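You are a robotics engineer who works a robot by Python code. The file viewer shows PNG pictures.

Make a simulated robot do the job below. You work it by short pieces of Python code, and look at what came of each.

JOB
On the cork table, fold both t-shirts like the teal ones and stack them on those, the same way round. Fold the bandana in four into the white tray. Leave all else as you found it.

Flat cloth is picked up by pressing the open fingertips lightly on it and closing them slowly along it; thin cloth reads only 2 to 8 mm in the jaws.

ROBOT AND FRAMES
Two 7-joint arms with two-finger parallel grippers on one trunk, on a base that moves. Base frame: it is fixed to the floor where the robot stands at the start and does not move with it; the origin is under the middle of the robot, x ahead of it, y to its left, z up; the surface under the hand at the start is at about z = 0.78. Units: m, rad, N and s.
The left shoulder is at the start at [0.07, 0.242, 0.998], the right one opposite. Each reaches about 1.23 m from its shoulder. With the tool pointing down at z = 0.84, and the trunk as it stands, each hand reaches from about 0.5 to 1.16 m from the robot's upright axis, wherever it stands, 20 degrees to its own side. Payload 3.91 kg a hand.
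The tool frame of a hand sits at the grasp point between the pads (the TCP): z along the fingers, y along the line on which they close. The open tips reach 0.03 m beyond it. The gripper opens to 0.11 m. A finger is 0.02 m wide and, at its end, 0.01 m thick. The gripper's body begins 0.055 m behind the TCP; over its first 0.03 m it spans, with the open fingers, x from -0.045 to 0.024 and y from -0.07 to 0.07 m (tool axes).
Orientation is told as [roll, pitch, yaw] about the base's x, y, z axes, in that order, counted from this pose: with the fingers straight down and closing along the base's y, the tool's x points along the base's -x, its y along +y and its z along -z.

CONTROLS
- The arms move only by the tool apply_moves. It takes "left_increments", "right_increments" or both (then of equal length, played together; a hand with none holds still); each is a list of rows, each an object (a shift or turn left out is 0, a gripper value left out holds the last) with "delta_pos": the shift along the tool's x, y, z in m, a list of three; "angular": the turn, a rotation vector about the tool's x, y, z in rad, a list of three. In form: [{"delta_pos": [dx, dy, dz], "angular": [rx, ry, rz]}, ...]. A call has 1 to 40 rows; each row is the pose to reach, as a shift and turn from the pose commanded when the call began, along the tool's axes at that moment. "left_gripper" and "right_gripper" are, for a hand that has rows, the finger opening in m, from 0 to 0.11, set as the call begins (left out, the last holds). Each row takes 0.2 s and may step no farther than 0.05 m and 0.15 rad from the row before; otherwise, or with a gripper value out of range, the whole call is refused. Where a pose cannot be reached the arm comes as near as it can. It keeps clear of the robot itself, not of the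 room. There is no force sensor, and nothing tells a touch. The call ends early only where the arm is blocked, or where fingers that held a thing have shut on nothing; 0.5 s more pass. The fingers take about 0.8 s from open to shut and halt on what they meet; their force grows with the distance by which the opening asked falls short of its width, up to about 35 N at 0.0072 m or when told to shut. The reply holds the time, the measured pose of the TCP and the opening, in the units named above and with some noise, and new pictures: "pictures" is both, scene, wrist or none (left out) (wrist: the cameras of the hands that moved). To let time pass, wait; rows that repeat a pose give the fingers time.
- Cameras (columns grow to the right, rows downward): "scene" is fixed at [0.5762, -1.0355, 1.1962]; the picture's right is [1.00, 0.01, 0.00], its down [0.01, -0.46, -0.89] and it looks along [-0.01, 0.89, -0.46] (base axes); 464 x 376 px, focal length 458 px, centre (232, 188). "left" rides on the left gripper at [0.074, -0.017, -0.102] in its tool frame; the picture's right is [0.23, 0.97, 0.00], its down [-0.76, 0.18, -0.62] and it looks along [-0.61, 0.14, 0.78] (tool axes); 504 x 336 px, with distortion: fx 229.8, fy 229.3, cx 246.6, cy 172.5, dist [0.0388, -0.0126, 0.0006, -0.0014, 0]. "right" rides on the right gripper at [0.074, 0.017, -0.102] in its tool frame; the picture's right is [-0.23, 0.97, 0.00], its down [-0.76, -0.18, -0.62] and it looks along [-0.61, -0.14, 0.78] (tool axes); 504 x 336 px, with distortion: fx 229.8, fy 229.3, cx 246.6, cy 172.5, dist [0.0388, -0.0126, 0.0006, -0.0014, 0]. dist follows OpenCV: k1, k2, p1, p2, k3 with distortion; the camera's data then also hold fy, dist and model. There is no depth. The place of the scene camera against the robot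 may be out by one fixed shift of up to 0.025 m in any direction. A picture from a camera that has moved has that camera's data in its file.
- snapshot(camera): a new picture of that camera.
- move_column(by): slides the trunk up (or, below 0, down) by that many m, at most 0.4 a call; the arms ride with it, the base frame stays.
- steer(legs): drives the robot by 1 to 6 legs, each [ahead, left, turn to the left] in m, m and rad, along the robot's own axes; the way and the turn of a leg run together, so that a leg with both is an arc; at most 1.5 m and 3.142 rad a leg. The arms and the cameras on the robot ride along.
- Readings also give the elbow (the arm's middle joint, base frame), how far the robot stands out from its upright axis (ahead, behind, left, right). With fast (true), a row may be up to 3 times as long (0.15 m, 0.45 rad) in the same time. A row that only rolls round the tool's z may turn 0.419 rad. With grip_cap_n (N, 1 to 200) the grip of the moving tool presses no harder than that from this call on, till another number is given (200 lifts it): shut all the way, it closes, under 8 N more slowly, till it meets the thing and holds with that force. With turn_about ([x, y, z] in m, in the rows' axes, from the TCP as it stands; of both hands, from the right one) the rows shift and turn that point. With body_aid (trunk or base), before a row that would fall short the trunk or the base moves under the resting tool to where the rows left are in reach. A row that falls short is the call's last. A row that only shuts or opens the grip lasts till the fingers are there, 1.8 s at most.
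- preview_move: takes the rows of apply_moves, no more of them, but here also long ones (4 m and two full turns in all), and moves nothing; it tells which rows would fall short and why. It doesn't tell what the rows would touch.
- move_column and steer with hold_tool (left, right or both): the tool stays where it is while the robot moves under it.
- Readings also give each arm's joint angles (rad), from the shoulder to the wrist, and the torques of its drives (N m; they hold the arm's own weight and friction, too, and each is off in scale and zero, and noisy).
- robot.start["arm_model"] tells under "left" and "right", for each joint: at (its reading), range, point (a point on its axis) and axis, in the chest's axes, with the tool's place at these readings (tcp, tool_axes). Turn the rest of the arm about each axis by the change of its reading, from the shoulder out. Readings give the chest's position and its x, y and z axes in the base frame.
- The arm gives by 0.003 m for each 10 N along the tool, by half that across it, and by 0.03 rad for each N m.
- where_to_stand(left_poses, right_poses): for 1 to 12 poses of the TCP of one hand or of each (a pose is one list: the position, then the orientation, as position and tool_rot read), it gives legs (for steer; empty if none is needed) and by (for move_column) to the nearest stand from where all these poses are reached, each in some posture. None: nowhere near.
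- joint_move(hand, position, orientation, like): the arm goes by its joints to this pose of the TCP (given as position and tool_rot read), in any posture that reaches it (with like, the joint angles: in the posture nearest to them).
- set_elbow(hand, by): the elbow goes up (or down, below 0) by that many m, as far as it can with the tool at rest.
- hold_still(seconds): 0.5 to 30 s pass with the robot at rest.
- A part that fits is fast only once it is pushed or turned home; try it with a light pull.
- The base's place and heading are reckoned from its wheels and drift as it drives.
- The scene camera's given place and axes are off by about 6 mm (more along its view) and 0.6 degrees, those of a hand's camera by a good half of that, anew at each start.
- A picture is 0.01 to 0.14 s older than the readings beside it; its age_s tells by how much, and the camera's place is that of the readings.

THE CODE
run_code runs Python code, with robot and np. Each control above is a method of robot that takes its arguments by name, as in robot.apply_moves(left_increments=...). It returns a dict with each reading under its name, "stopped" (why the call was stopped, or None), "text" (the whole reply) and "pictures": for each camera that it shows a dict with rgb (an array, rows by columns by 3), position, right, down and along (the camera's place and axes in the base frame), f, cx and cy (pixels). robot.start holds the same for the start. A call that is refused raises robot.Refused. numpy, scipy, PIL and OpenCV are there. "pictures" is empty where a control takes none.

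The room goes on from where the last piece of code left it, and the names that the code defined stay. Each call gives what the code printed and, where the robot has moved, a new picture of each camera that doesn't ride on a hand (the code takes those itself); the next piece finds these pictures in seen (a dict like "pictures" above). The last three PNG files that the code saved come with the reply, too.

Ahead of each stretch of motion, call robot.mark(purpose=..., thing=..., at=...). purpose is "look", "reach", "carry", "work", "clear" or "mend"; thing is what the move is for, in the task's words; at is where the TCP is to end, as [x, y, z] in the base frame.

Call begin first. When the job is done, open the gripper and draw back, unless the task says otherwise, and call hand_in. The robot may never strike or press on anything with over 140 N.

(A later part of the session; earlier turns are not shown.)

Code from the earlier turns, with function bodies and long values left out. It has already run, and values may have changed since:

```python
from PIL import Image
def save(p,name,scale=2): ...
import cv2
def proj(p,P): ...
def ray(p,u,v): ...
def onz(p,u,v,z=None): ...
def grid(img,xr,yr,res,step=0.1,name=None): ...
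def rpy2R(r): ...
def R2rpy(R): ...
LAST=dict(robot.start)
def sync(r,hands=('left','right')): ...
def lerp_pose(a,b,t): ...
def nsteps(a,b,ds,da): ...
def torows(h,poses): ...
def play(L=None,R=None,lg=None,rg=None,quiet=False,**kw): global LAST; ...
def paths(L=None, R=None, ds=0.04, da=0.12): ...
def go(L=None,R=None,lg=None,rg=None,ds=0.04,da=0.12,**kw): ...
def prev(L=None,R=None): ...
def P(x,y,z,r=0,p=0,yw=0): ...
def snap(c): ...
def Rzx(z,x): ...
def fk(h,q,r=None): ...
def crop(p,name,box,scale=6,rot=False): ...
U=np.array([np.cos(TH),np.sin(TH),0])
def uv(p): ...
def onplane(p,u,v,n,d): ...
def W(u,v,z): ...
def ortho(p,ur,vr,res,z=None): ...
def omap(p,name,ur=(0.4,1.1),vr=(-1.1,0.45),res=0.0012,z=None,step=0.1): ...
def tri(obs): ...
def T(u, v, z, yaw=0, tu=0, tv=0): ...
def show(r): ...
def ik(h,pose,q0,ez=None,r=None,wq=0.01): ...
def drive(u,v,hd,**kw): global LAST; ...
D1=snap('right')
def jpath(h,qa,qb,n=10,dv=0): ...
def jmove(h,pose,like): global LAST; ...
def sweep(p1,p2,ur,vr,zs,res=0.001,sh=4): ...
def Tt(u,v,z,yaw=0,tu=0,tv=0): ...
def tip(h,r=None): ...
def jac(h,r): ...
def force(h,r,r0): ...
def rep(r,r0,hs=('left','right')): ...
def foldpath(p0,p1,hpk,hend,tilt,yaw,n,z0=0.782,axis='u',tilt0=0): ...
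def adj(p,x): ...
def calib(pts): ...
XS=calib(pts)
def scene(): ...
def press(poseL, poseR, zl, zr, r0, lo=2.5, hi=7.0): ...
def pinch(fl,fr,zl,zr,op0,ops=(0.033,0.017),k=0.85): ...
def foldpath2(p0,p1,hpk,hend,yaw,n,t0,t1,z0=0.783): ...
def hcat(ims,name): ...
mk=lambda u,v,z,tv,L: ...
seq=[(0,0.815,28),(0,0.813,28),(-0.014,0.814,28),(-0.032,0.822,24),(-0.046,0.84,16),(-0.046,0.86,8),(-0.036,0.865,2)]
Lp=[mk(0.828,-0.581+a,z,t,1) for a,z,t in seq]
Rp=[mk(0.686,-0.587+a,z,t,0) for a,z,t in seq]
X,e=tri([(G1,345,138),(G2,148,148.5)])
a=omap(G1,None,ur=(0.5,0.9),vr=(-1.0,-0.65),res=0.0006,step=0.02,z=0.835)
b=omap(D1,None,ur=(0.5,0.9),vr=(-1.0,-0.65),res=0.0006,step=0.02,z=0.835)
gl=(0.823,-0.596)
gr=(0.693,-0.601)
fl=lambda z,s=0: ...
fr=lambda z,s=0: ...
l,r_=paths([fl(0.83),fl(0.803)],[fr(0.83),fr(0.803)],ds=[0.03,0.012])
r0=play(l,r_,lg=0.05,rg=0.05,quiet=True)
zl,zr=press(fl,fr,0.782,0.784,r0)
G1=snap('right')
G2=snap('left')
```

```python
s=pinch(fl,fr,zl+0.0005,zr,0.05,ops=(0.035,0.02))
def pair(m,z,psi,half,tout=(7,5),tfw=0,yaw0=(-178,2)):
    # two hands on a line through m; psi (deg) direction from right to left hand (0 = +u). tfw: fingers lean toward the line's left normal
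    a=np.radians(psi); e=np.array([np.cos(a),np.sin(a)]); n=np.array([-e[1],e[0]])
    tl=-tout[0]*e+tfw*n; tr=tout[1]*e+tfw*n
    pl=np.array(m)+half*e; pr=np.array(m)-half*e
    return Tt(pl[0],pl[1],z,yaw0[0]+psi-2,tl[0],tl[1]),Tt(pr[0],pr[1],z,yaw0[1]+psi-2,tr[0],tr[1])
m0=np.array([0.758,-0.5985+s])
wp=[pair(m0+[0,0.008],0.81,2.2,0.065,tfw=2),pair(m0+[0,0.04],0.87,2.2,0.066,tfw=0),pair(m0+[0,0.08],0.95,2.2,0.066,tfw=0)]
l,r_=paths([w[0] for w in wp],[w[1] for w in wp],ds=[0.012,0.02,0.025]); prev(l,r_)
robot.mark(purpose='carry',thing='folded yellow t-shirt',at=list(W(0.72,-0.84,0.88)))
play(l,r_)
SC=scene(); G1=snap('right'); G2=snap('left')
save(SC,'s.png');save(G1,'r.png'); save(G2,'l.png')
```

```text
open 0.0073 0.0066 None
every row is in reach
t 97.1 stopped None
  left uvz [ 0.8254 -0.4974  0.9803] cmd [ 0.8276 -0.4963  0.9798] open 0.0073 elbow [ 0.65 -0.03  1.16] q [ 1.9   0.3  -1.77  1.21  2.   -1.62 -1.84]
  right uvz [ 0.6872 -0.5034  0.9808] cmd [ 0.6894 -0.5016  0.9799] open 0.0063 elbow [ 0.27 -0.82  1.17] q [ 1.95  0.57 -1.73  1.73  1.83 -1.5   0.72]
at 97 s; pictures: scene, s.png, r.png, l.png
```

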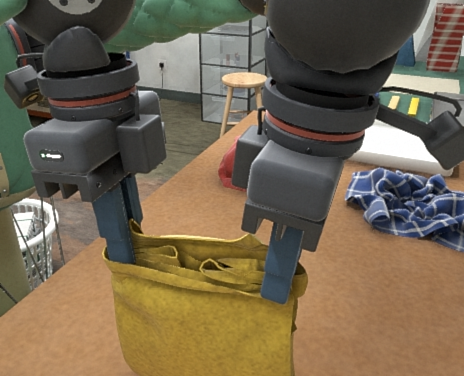

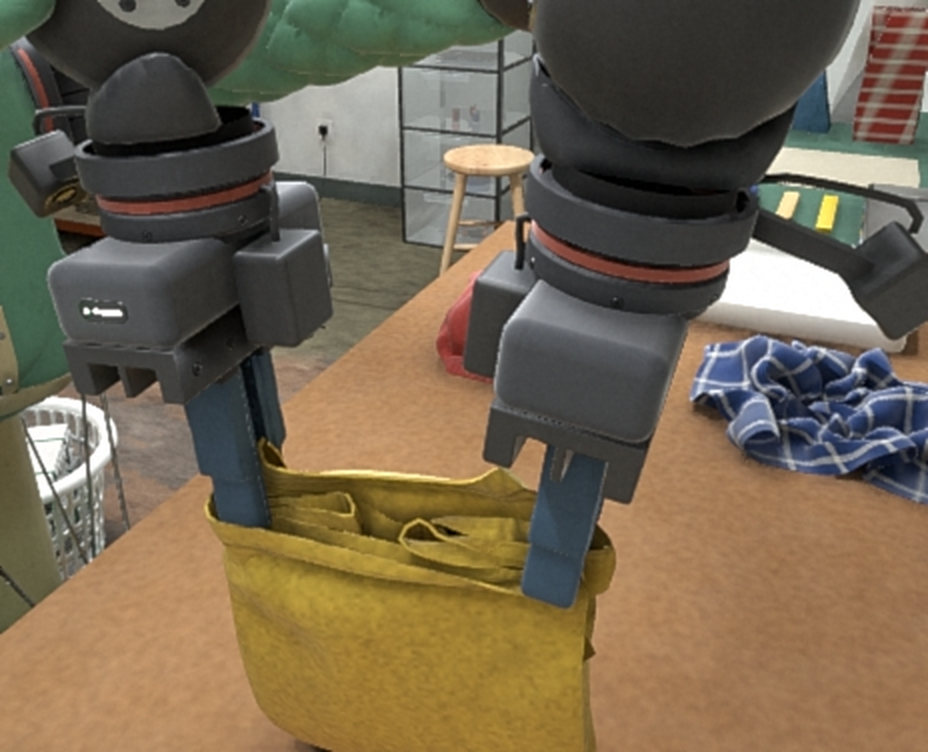

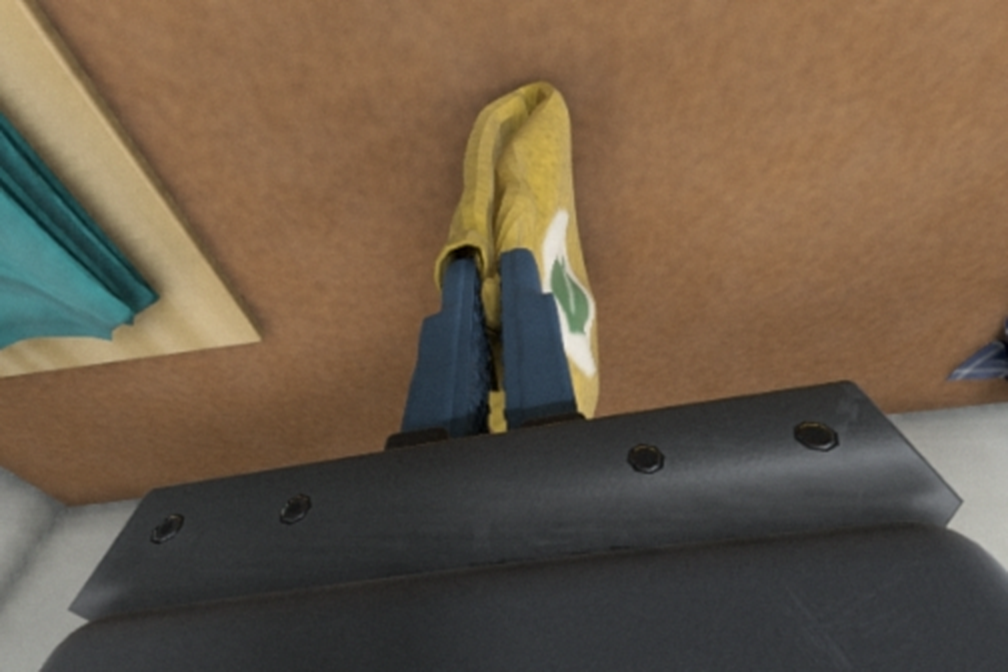

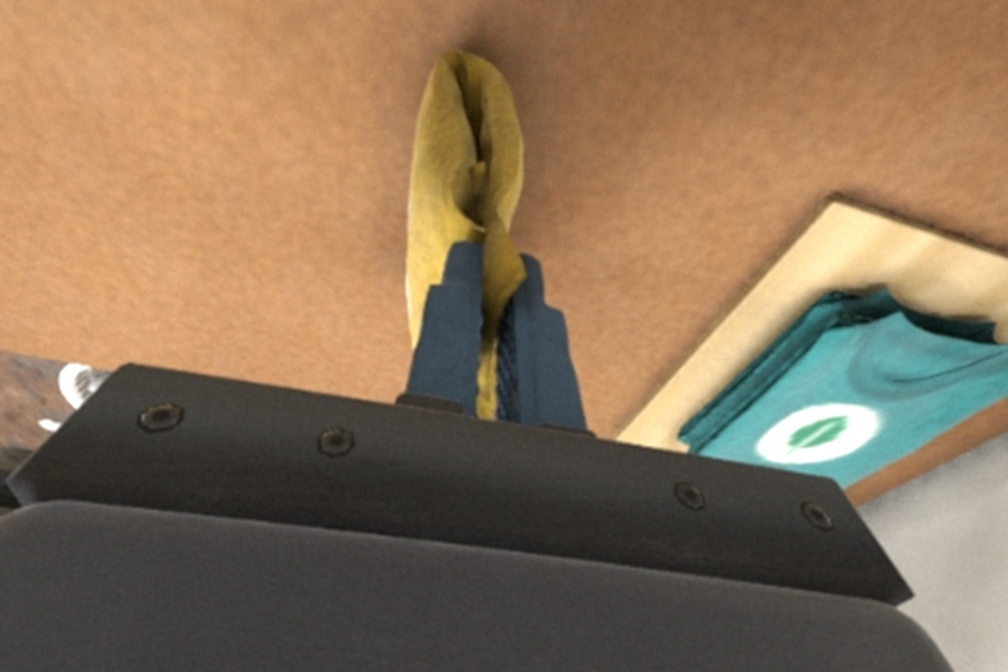

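```python
wp=[pair((0.74,-0.53),1.0,12,0.066,(8,5)),pair((0.66,-0.66),1.035,50,0.066,(11,3)),pair((0.575,-0.80),1.035,82,0.066,(14,1)),pair((0.562,-0.8375),1.025,89,0.066,(14,0))]
l,r_=paths([w[0] for w in wp],[w[1] for w in wp],ds=0.028,da=0.1); print(len(l)); prev(l,r_)
q=np.array(LAST['right_joint angles'])
for p in r_[::3]:
    q,pts,e=ik('right',p,q); print(uv(pts[3]).round(2),end=' ')
play(l,r_)
G1=snap('right'); G2=snap('left')
save(G1,'r.png'); save(G2,'l.png')
```

```text
19
every row is in reach
[ 0.27 -0.82  1.17] [ 0.23 -0.85  1.17] [ 0.19 -0.87  1.16] [ 0.15 -0.9   1.14] [ 0.12 -0.91  1.13] [ 0.09 -0.92  1.12] [ 0.08 -0.93  1.11] t 102.9 stopped None
  left uvz [ 0.5612 -0.7656  1.0535] cmd [ 0.5633 -0.7643  1.0541] open 0.007 elbow [ 0.53 -0.21  1.27] q [ 2.13 -0.09 -1.85  1.24  2.19 -1.23  0.01]
  right uvz [ 0.5582 -0.9064  1.0541] cmd [ 0.5608 -0.9035  1.055 ] open 0.0063 elbow [ 0.07 -0.93  1.11] q [ 1.95  1.01 -1.62  1.52  1.75 -1.84 -1.41]
at 103 s; pictures: scene, r.png, l.png
```

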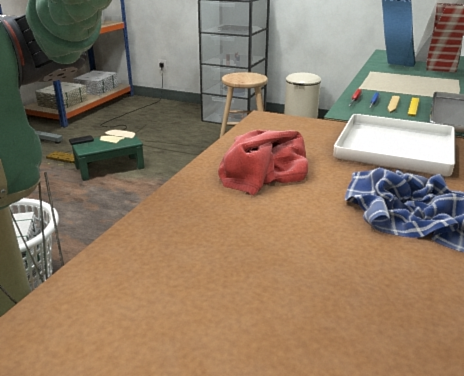

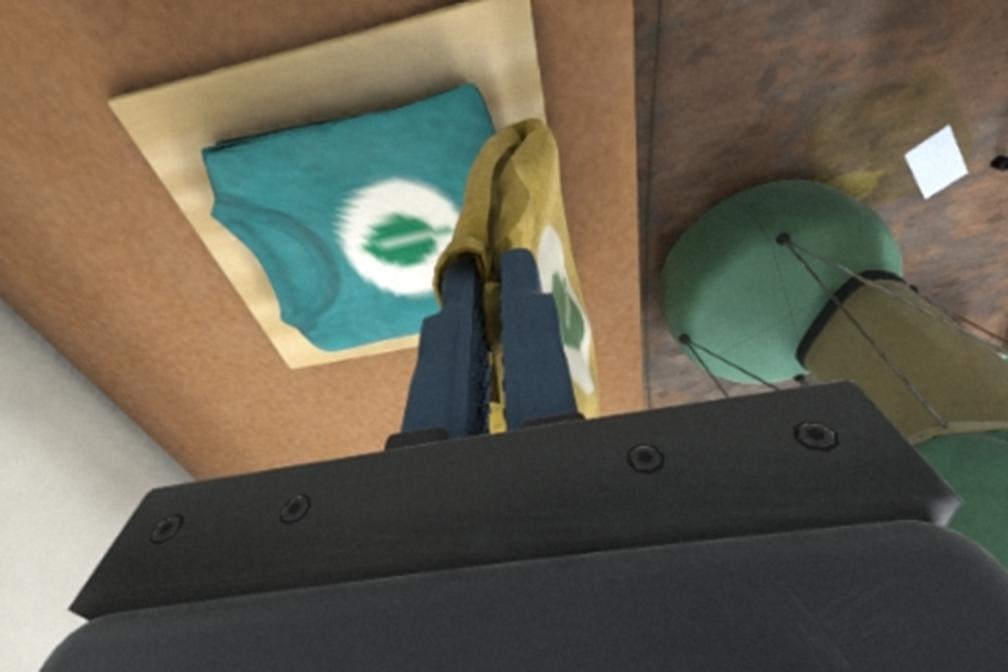

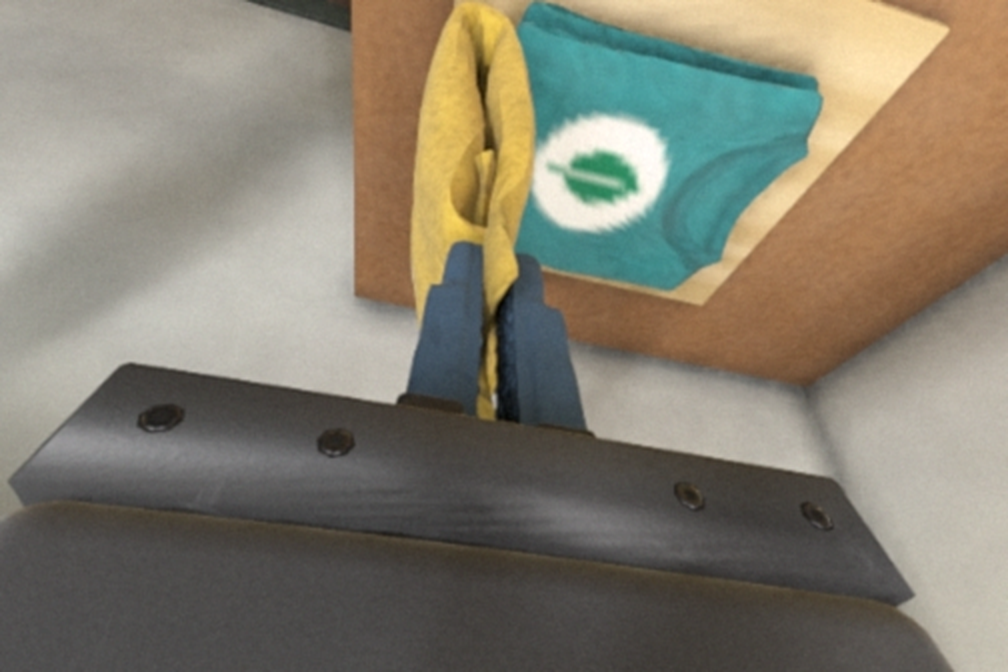

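```python
for n,a,b in [('neck L',(282,320),(806,153)),('neck R',(212,214),(720,260)),('sh R',(203,151),(673,289)),('sh L',(330,351),(822,95)),('leaf',(405,240),(598,178)),('board FL',(290,367),(948,30)),('board FR',(109,100),(704,304))]:
    X,e=tri([(G1,a[0]/2,a[1]/2),(G2,b[0]/2,b[1]/2)]); print(n,uv(X).round(3),e)
for z in (0.84,0.85,0.86): print(z,uv(onz(G1,535/2,122/2,z)).round(3),uv(onz(G2,470/2,4/2,z)).round(3))
a=omap(G1,None,ur=(0.5,0.85),vr=(-1.0,-0.65),res=0.0006,step=0.02,z=0.83)
b=omap(G2,None,ur=(0.5,0.85),vr=(-1.0,-0.65),res=0.0006,step=0.02,z=0.83)
hcat([a,b],'o.png')
```

```text
neck L [ 0.776 -0.796  0.825] [array([ 0.8, -0.4]), array([1. , 0.5])]
neck R [ 0.776 -0.895  0.825] [array([ 0.5, -0.2]), array([0.4, 0.2])]
sh R [ 0.754 -0.935  0.826] [array([ 0., -0.]), array([-0.,  0.])]
sh L [ 0.749 -0.758  0.833] [array([-0.5,  0.3]), array([-0.8, -0.4])]
leaf [ 0.644 -0.843  0.829] [array([ 0.2, -0.1]), array([0.2, 0.1])]
board FL [ 0.823 -0.721  0.793] [array([ 0.4, -0.3]), array([0.8, 0.3])]
board FR [ 0.818 -0.976  0.793] [array([-0.3,  0.1]), array([-0.2, -0.1])]
0.84 [ 0.532 -0.903  0.84 ] [ 0.535 -0.757  0.84 ]
0.85 [ 0.532 -0.905  0.85 ] [ 0.536 -0.754  0.85 ]
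0.86 [ 0.532 -0.908  0.86 ] [ 0.536 -0.751  0.86 ]
at 103 s; pictures: o.png
```

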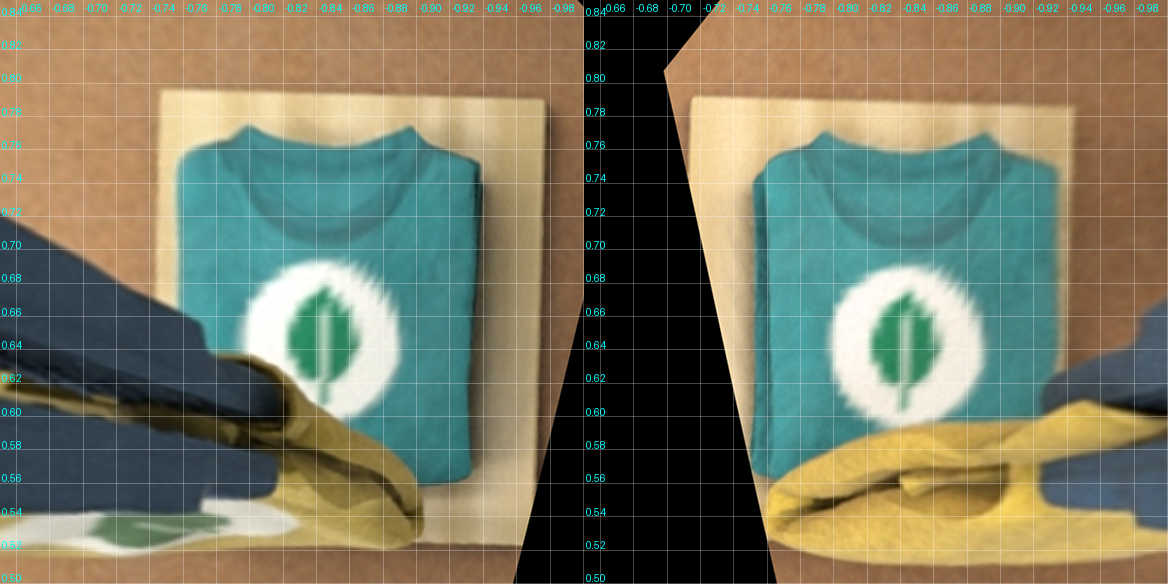

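```python
vm=-0.851
seq=[(0.590,1.008,0),(0.600,0.988,-2),(0.622,0.962,-6),(0.655,0.925,-12),(0.690,0.888,-18),(0.716,0.860,-22)]
wp=[pair((u,vm),z,89,0.066,(14-3*i/5,0),tfw=-t) for i,(u,z,t) in enumerate(seq)]
print(wp[-1][0][1][:,2]@U)
l,r_=paths([w[0] for w in wp],[w[1] for w in wp],ds=0.016,da=0.1); print(len(l)); prev(l,r_)
play(l,r_)
G1=snap('right'); G2=snap('left')
save(G1,'r.png'); save(G2,'l.png')
a=omap(G1,None,ur=(0.5,0.85),vr=(-1.0,-0.65),res=0.0006,step=0.02,z=0.84)
b=omap(G2,None,ur=(0.5,0.85),vr=(-1.0,-0.65),res=0.0006,step=0.02,z=0.84)
hcat([a,b],'o.png')
```

```text
-0.3754786456096514
19
every row is in reach
t 108.0 stopped None
  left uvz [ 0.7267 -0.7806  0.8871] cmd [ 0.7284 -0.7796  0.8873] open 0.007 elbow [ 0.56 -0.29  1.07] q [ 1.73 -0.22 -1.81  0.59  2.31 -1.53 -0.44]
  right uvz [ 0.7243 -0.9191  0.8872] cmd [ 0.7261 -0.9172  0.8878] open 0.0063 elbow [ 0.29 -0.83  1.07] q [ 1.74  0.58 -1.78  0.89  1.72 -1.94 -1.64]
at 108 s; pictures: scene, r.png, l.png, o.png
```

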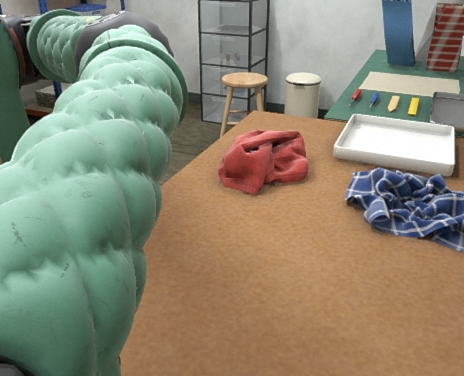

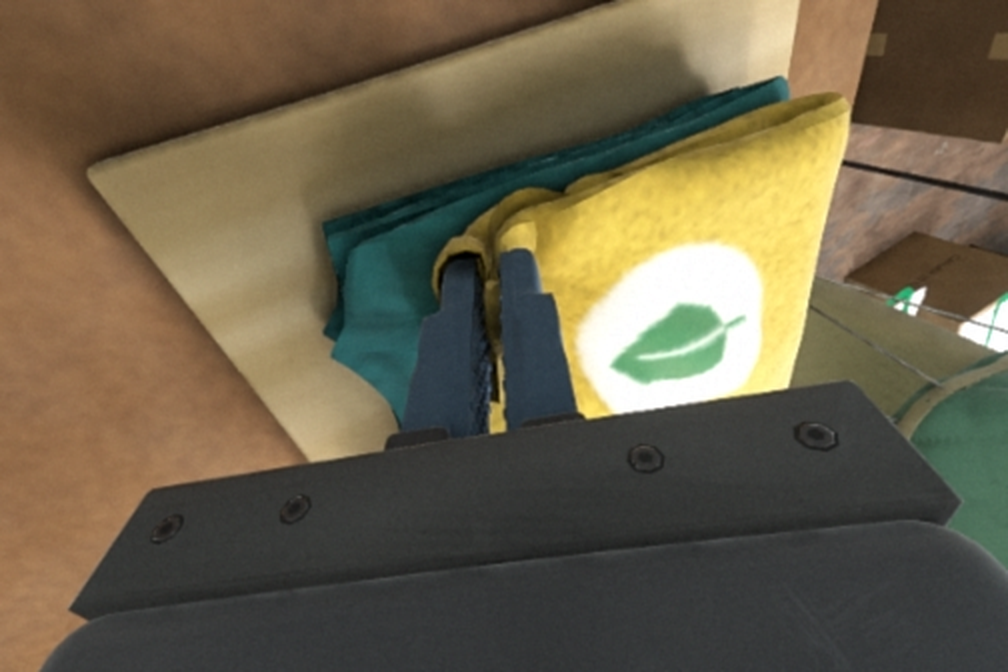

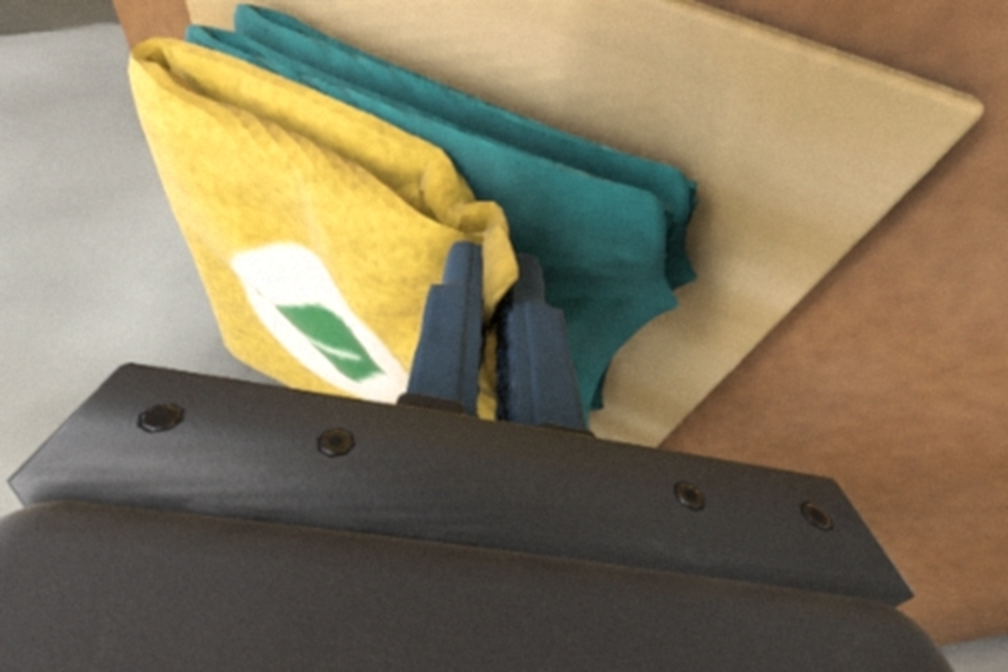

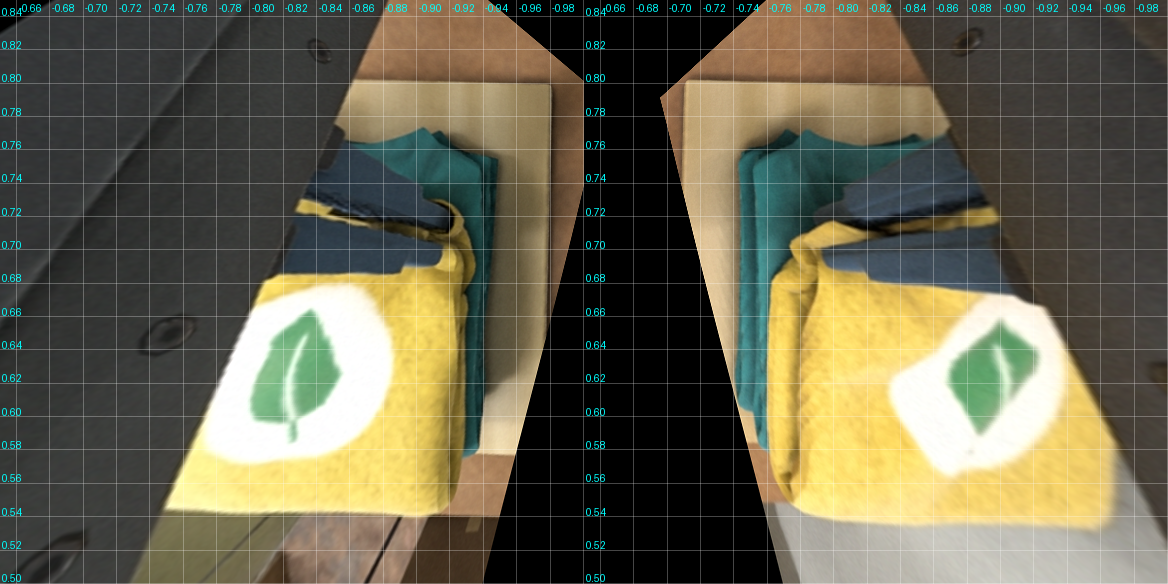

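```python
w=pair((0.724,vm),0.856,89,0.068,(11,0),tfw=22)
play([w[0]],[w[1]],quiet=True)
robot.mark(purpose='clear',thing='folded yellow t-shirt',at=list(W(0.76,-0.85,0.96)))
seq=[(0.726,0.856,22),(0.728,0.856,22),(0.742,0.858,22),(0.760,0.866,20),(0.775,0.885,14),(0.775,0.915,8),(0.76,0.945,2)]
wp=[pair((u,vm+0.003*i*(i>3)),z,89,0.068,(11+i,0),tfw=t) for i,(u,z,t) in enumerate(seq)]
l=[w[0] for w in wp]; r_=[w[1] for w in wp]; prev(l,r_)
play(l,r_,lg=0.03,rg=0.03)
G1=snap('right'); G2=snap('left')
save(G1,'r.png'); save(G2,'l.png')
a=omap(G1,None,ur=(0.5,0.85),vr=(-1.0,-0.65),res=0.0006,step=0.02,z=0.85)
b=omap(G2,None,ur=(0.5,0.85),vr=(-1.0,-0.65),res=0.0006,step=0.02,z=0.85)
hcat([a,b],'o.png')
```

```text
every row is in reach
t 111.5 stopped None
  left uvz [ 0.7602 -0.7562  0.9751] cmd [ 0.7624 -0.7563  0.9737] open 0.0297 elbow [ 0.58 -0.23  1.17] q [ 1.92 -0.09 -1.9   0.86  2.18 -1.26 -0.34]
  right uvz [ 0.7573 -0.9014  0.9761] cmd [ 0.7599 -0.901   0.975 ] open 0.0304 elbow [ 0.26 -0.85  1.11] q [ 1.82  0.64 -1.69  1.    1.71 -1.73 -1.58]
at 111 s; pictures: scene, r.png, l.png, o.png
```

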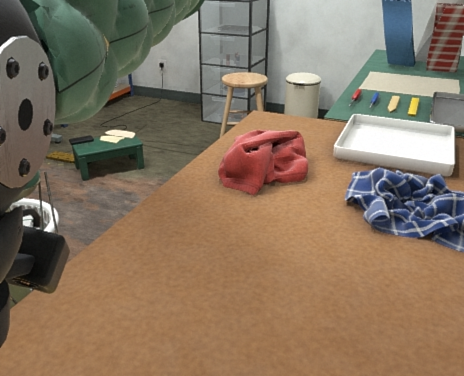

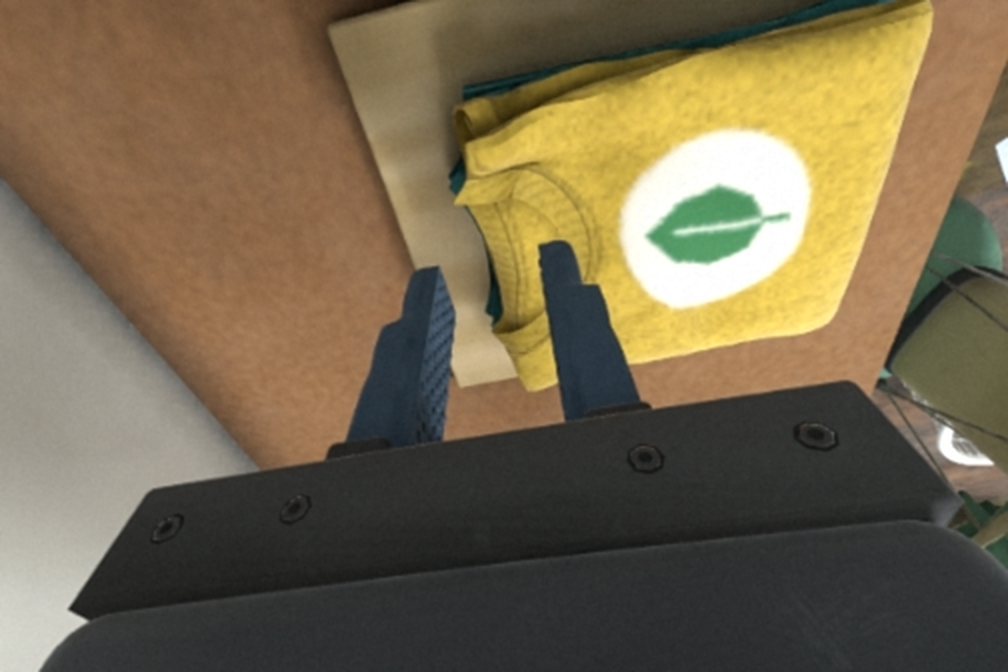

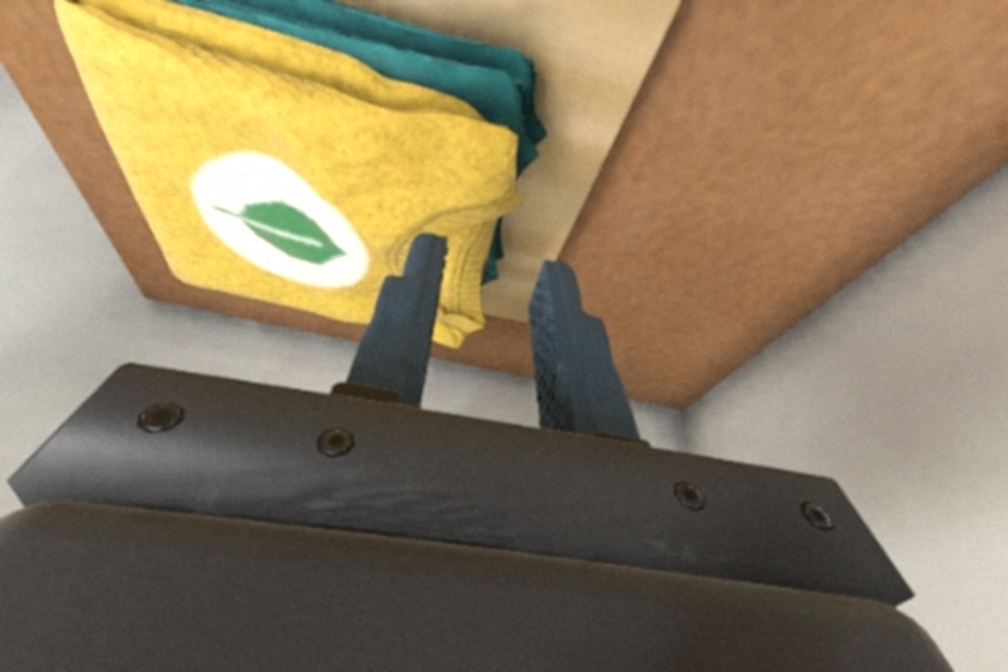

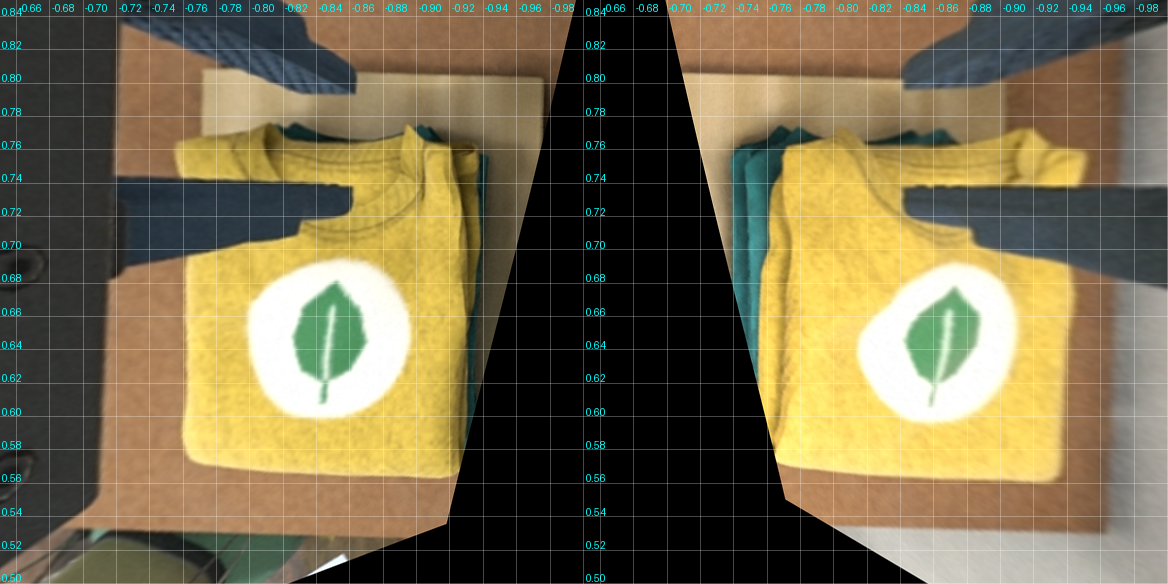

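```python
Lw=[Tt(0.75,-0.62,0.98,-95,0,-8),Tt(0.71,-0.11,0.98,-111)]
Rw=[Tt(0.73,-0.80,0.98,85),Tt(0.585,-0.44,0.98,68)]
l,r_=paths(Lw,Rw,ds=0.048); prev(l,r_)
robot.mark(purpose='reach',thing='red t-shirt',at=list(W(0.62,0.2,1.01)))
play(l,r_,lg=0.05,rg=0.05)
r=drive(-0.04,-0.12,0)
SC=scene(); G1=snap('right'); G2=snap('left')
save(G1,'r.png'); save(G2,'l.png')
crop(SC,'s.png',(200,110,330,210),8)
```

```text
every row is in reach
t 115.5 stopped None
  left uvz [ 0.7083 -0.1081  1.0112] cmd [ 0.71 -0.11  1.01] open 0.05 elbow [0.52 0.36 1.21] q [ 2.35  1.01 -2.11  2.02  1.98 -1.54 -0.66]
  right uvz [ 0.5833 -0.4388  1.0112] cmd [ 0.585 -0.44   1.01 ] open 0.0504 elbow [ 0.26 -0.83  1.17] q [ 1.95  0.6  -1.61  1.94  1.92 -1.61 -0.23]
leg [-0.02613375759332088, 0.039185097015056104, 0.3747542108212191]
t 117.4 stopped None
  left uvz [0.6187 0.202  1.0108] cmd [0.6187 0.202  1.0108] open 0.05 elbow [0.27 0.57 1.21] q [ 2.35  1.01 -2.11  2.02  1.98 -1.54 -0.66]
  right uvz [ 0.6258 -0.1508  1.0111] cmd [ 0.6258 -0.1508  1.0111] open 0.0504 elbow [ 0.47 -0.63  1.17] q [ 1.95  0.6  -1.61  1.94  1.92 -1.61 -0.23]
base [-0.037 -0.116  0.   ] 0.3005615801595425 [0.72, 0.27, 0.78, 0.59]
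at 117 s; pictures: scene, r.png, l.png, s.png
```

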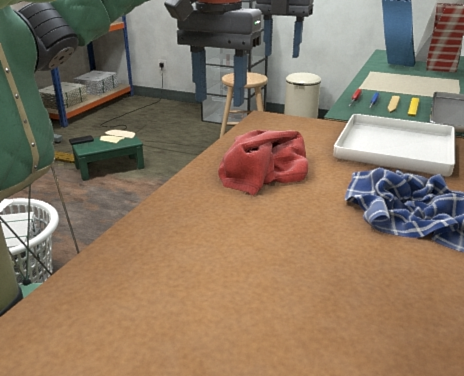

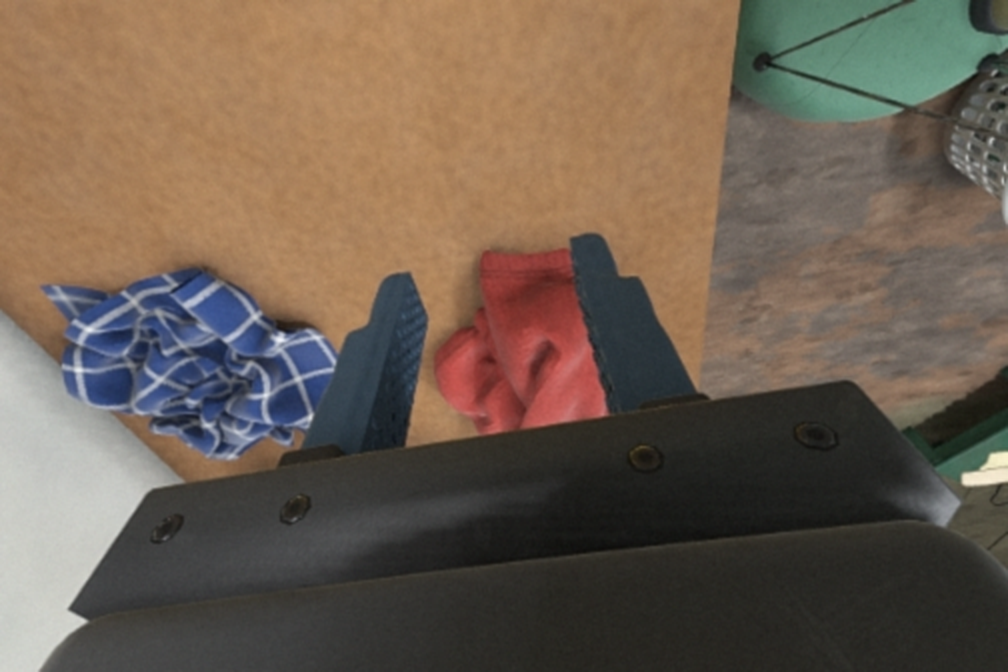

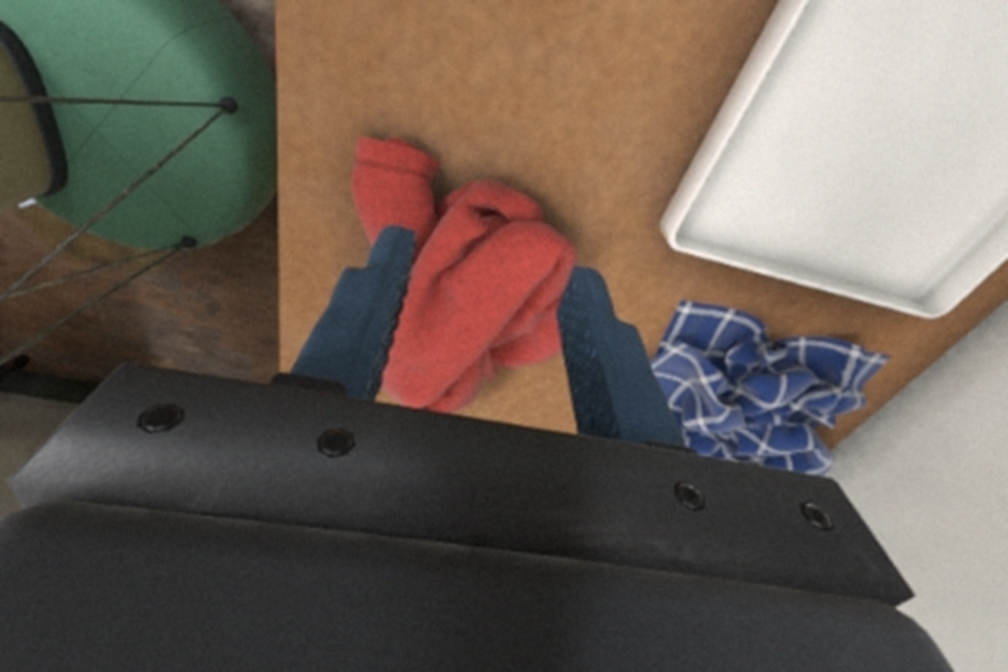

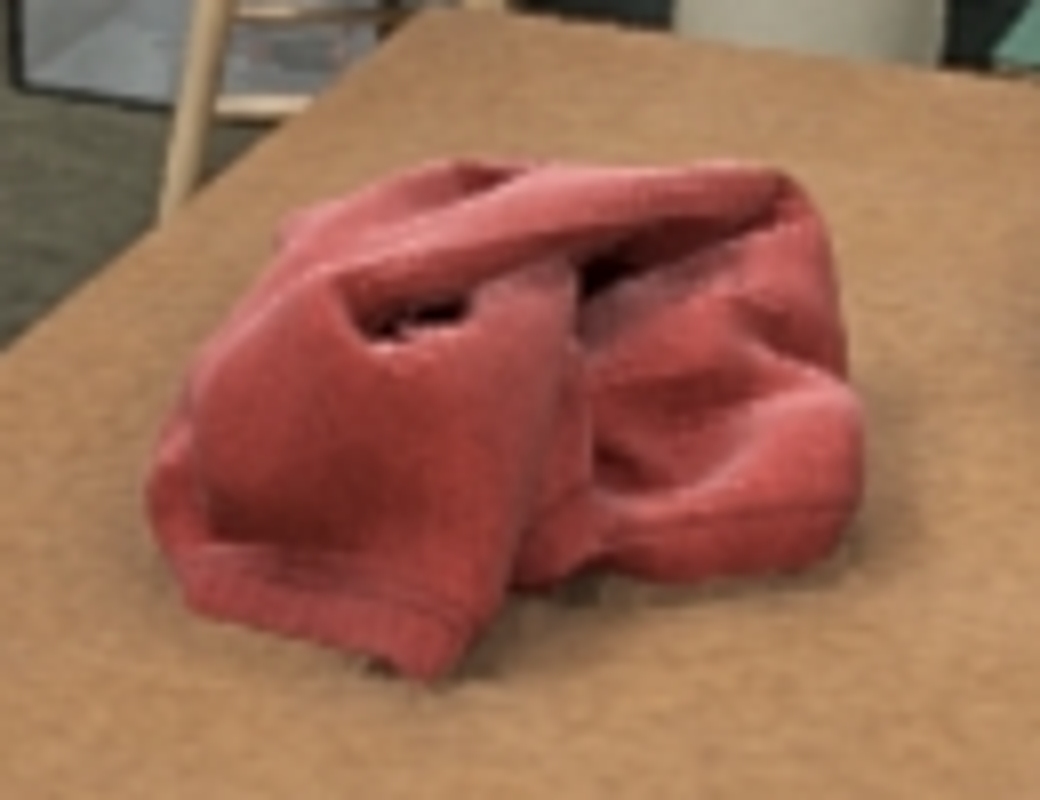

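```python
def avg(c,n=6):
    ps=[snap(c) for _ in range(n)]; p=dict(ps[0]); p['rgb']=np.mean([q['rgb'].astype(float) for q in ps],0).round().astype(np.uint8)
    return adj(p,XS) if c=='scene' else p
def enh(p,gain=1.0):
    q=dict(p); a=p['rgb'].astype(np.float32)
    b=cv2.GaussianBlur(a,(0,0),2.0); a=a+1.2*(a-b)
    q['rgb']=np.clip(a*gain,0,255).astype(np.uint8); return q
G1=avg('right'); G2=avg('left'); SC=avg('scene')
crop(enh(G1,1.2),'r.png',(200,110,320,225),8); crop(enh(G2,1.3),'l.png',(160,55,310,215),6)
crop(enh(SC,1.2),'s.png',(205,115,320,205),9)
```

```text
at 117 s; pictures: r.png, l.png, s.png
```

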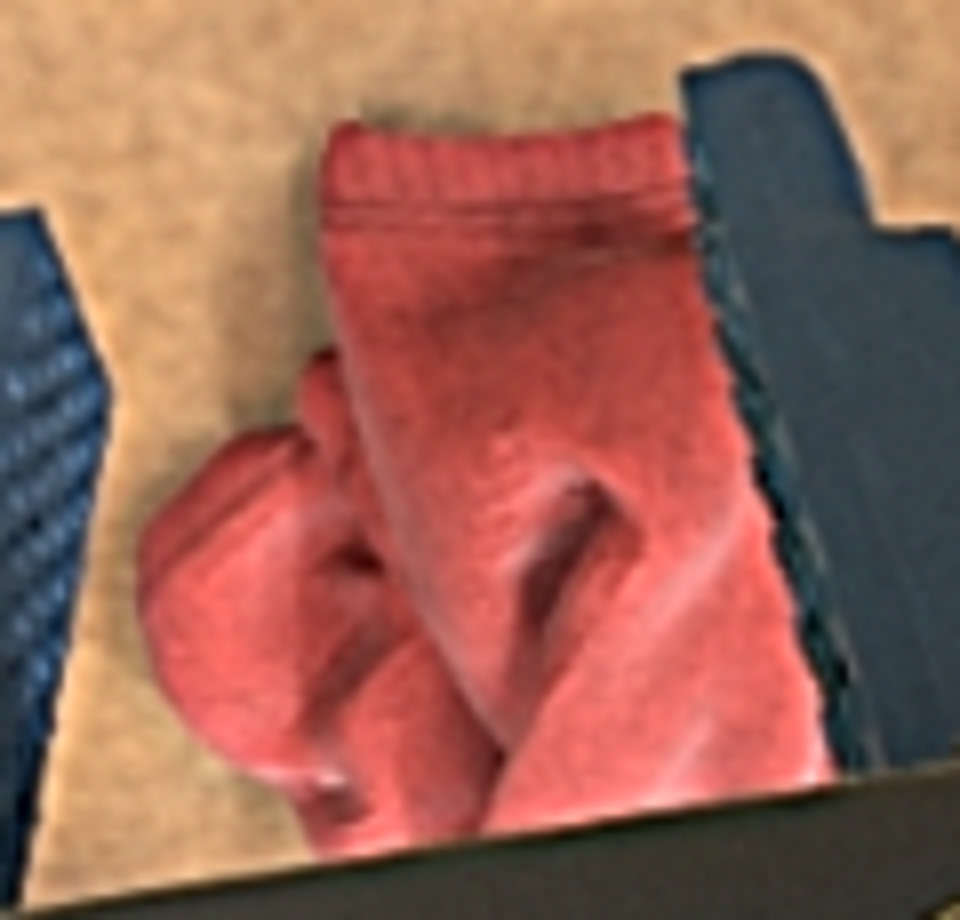

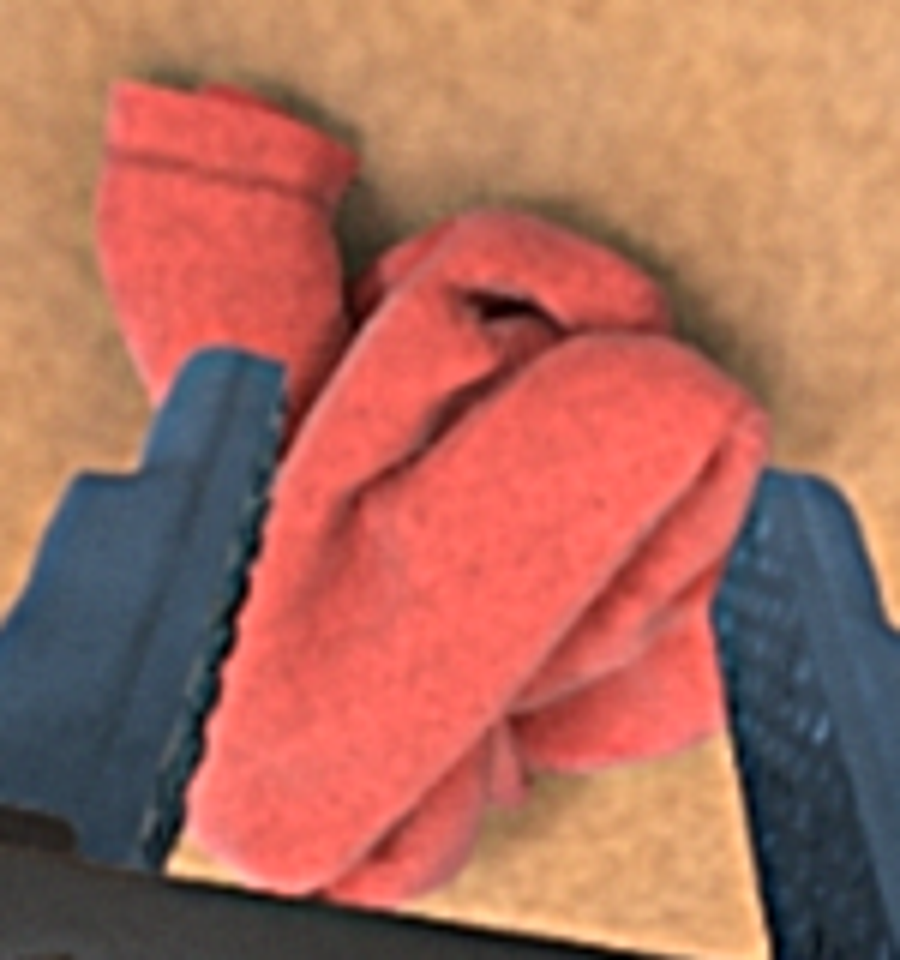

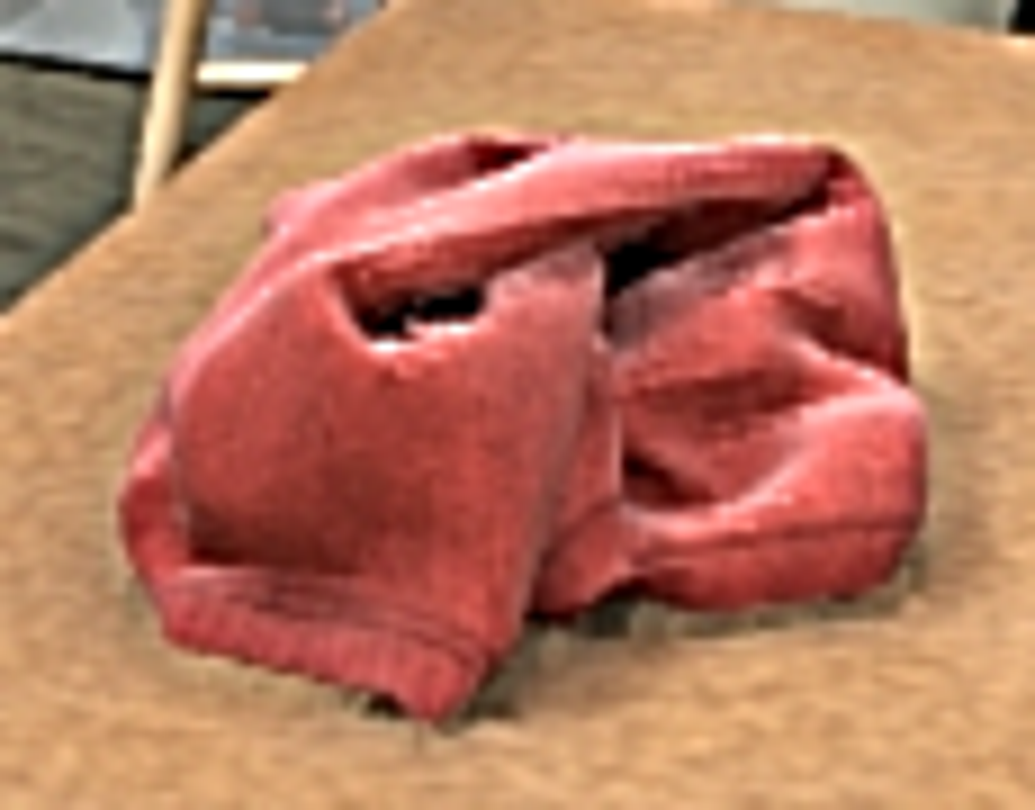

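```python
for z in (0.785,0.795): print(uv(onz(G1,243.1,125.6,z)).round(3),uv(onz(G1,284.4,124.6,z)).round(3),uv(onz(G2,179.5,68.5,z)).round(3),uv(onz(G2,219.5,82,z)).round(3))
H1,H2=G1,G2
Lw=[Tt(0.55,0.175,0.86,-90)]; Rw=[Tt(0.625,-0.085,0.87,55)]
l,r_=paths(Lw,Rw,ds=0.035); prev(l,r_)
robot.mark(purpose='reach',thing='red t-shirt collar and cuff',at=list(Rw[0][0]))
play(l,r_,lg=0.04,rg=0.035)
G1=avg('right',3); G2=avg('left',3)
save(G1,'r.png'); save(G2,'l.png')
a=omap(G1,None,ur=(0.5,0.75),vr=(-0.15,0.1),res=0.0004,step=0.02,z=0.788)
b=omap(G2,None,ur=(0.48,0.73),vr=(0.0,0.25),res=0.0004,step=0.02,z=0.795)
hcat([b,a],'o.png')
```

```text
[ 0.651 -0.063  0.785] [ 0.588 -0.05   0.785] [0.534 0.173 0.785] [0.588 0.169 0.785]
[ 0.65  -0.068  0.795] [ 0.589 -0.055  0.795] [0.536 0.176 0.795] [0.588 0.172 0.795]
every row is in reach
t 119.7 stopped None
  left uvz [0.5505 0.1738 0.8899] cmd [0.55  0.175 0.89 ] open 0.0399 elbow [0.27 0.58 1.17] q [ 2.26  1.06 -2.17  2.24  1.83 -1.39 -0.51]
  right uvz [ 0.6264 -0.0865  0.8986] cmd [ 0.625 -0.085  0.9  ] open 0.0353 elbow [ 0.51 -0.58  1.14] q [ 1.88  0.48 -1.74  1.94  1.81 -1.45  0.47]
at 120 s; pictures: scene, r.png, l.png, o.png
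```

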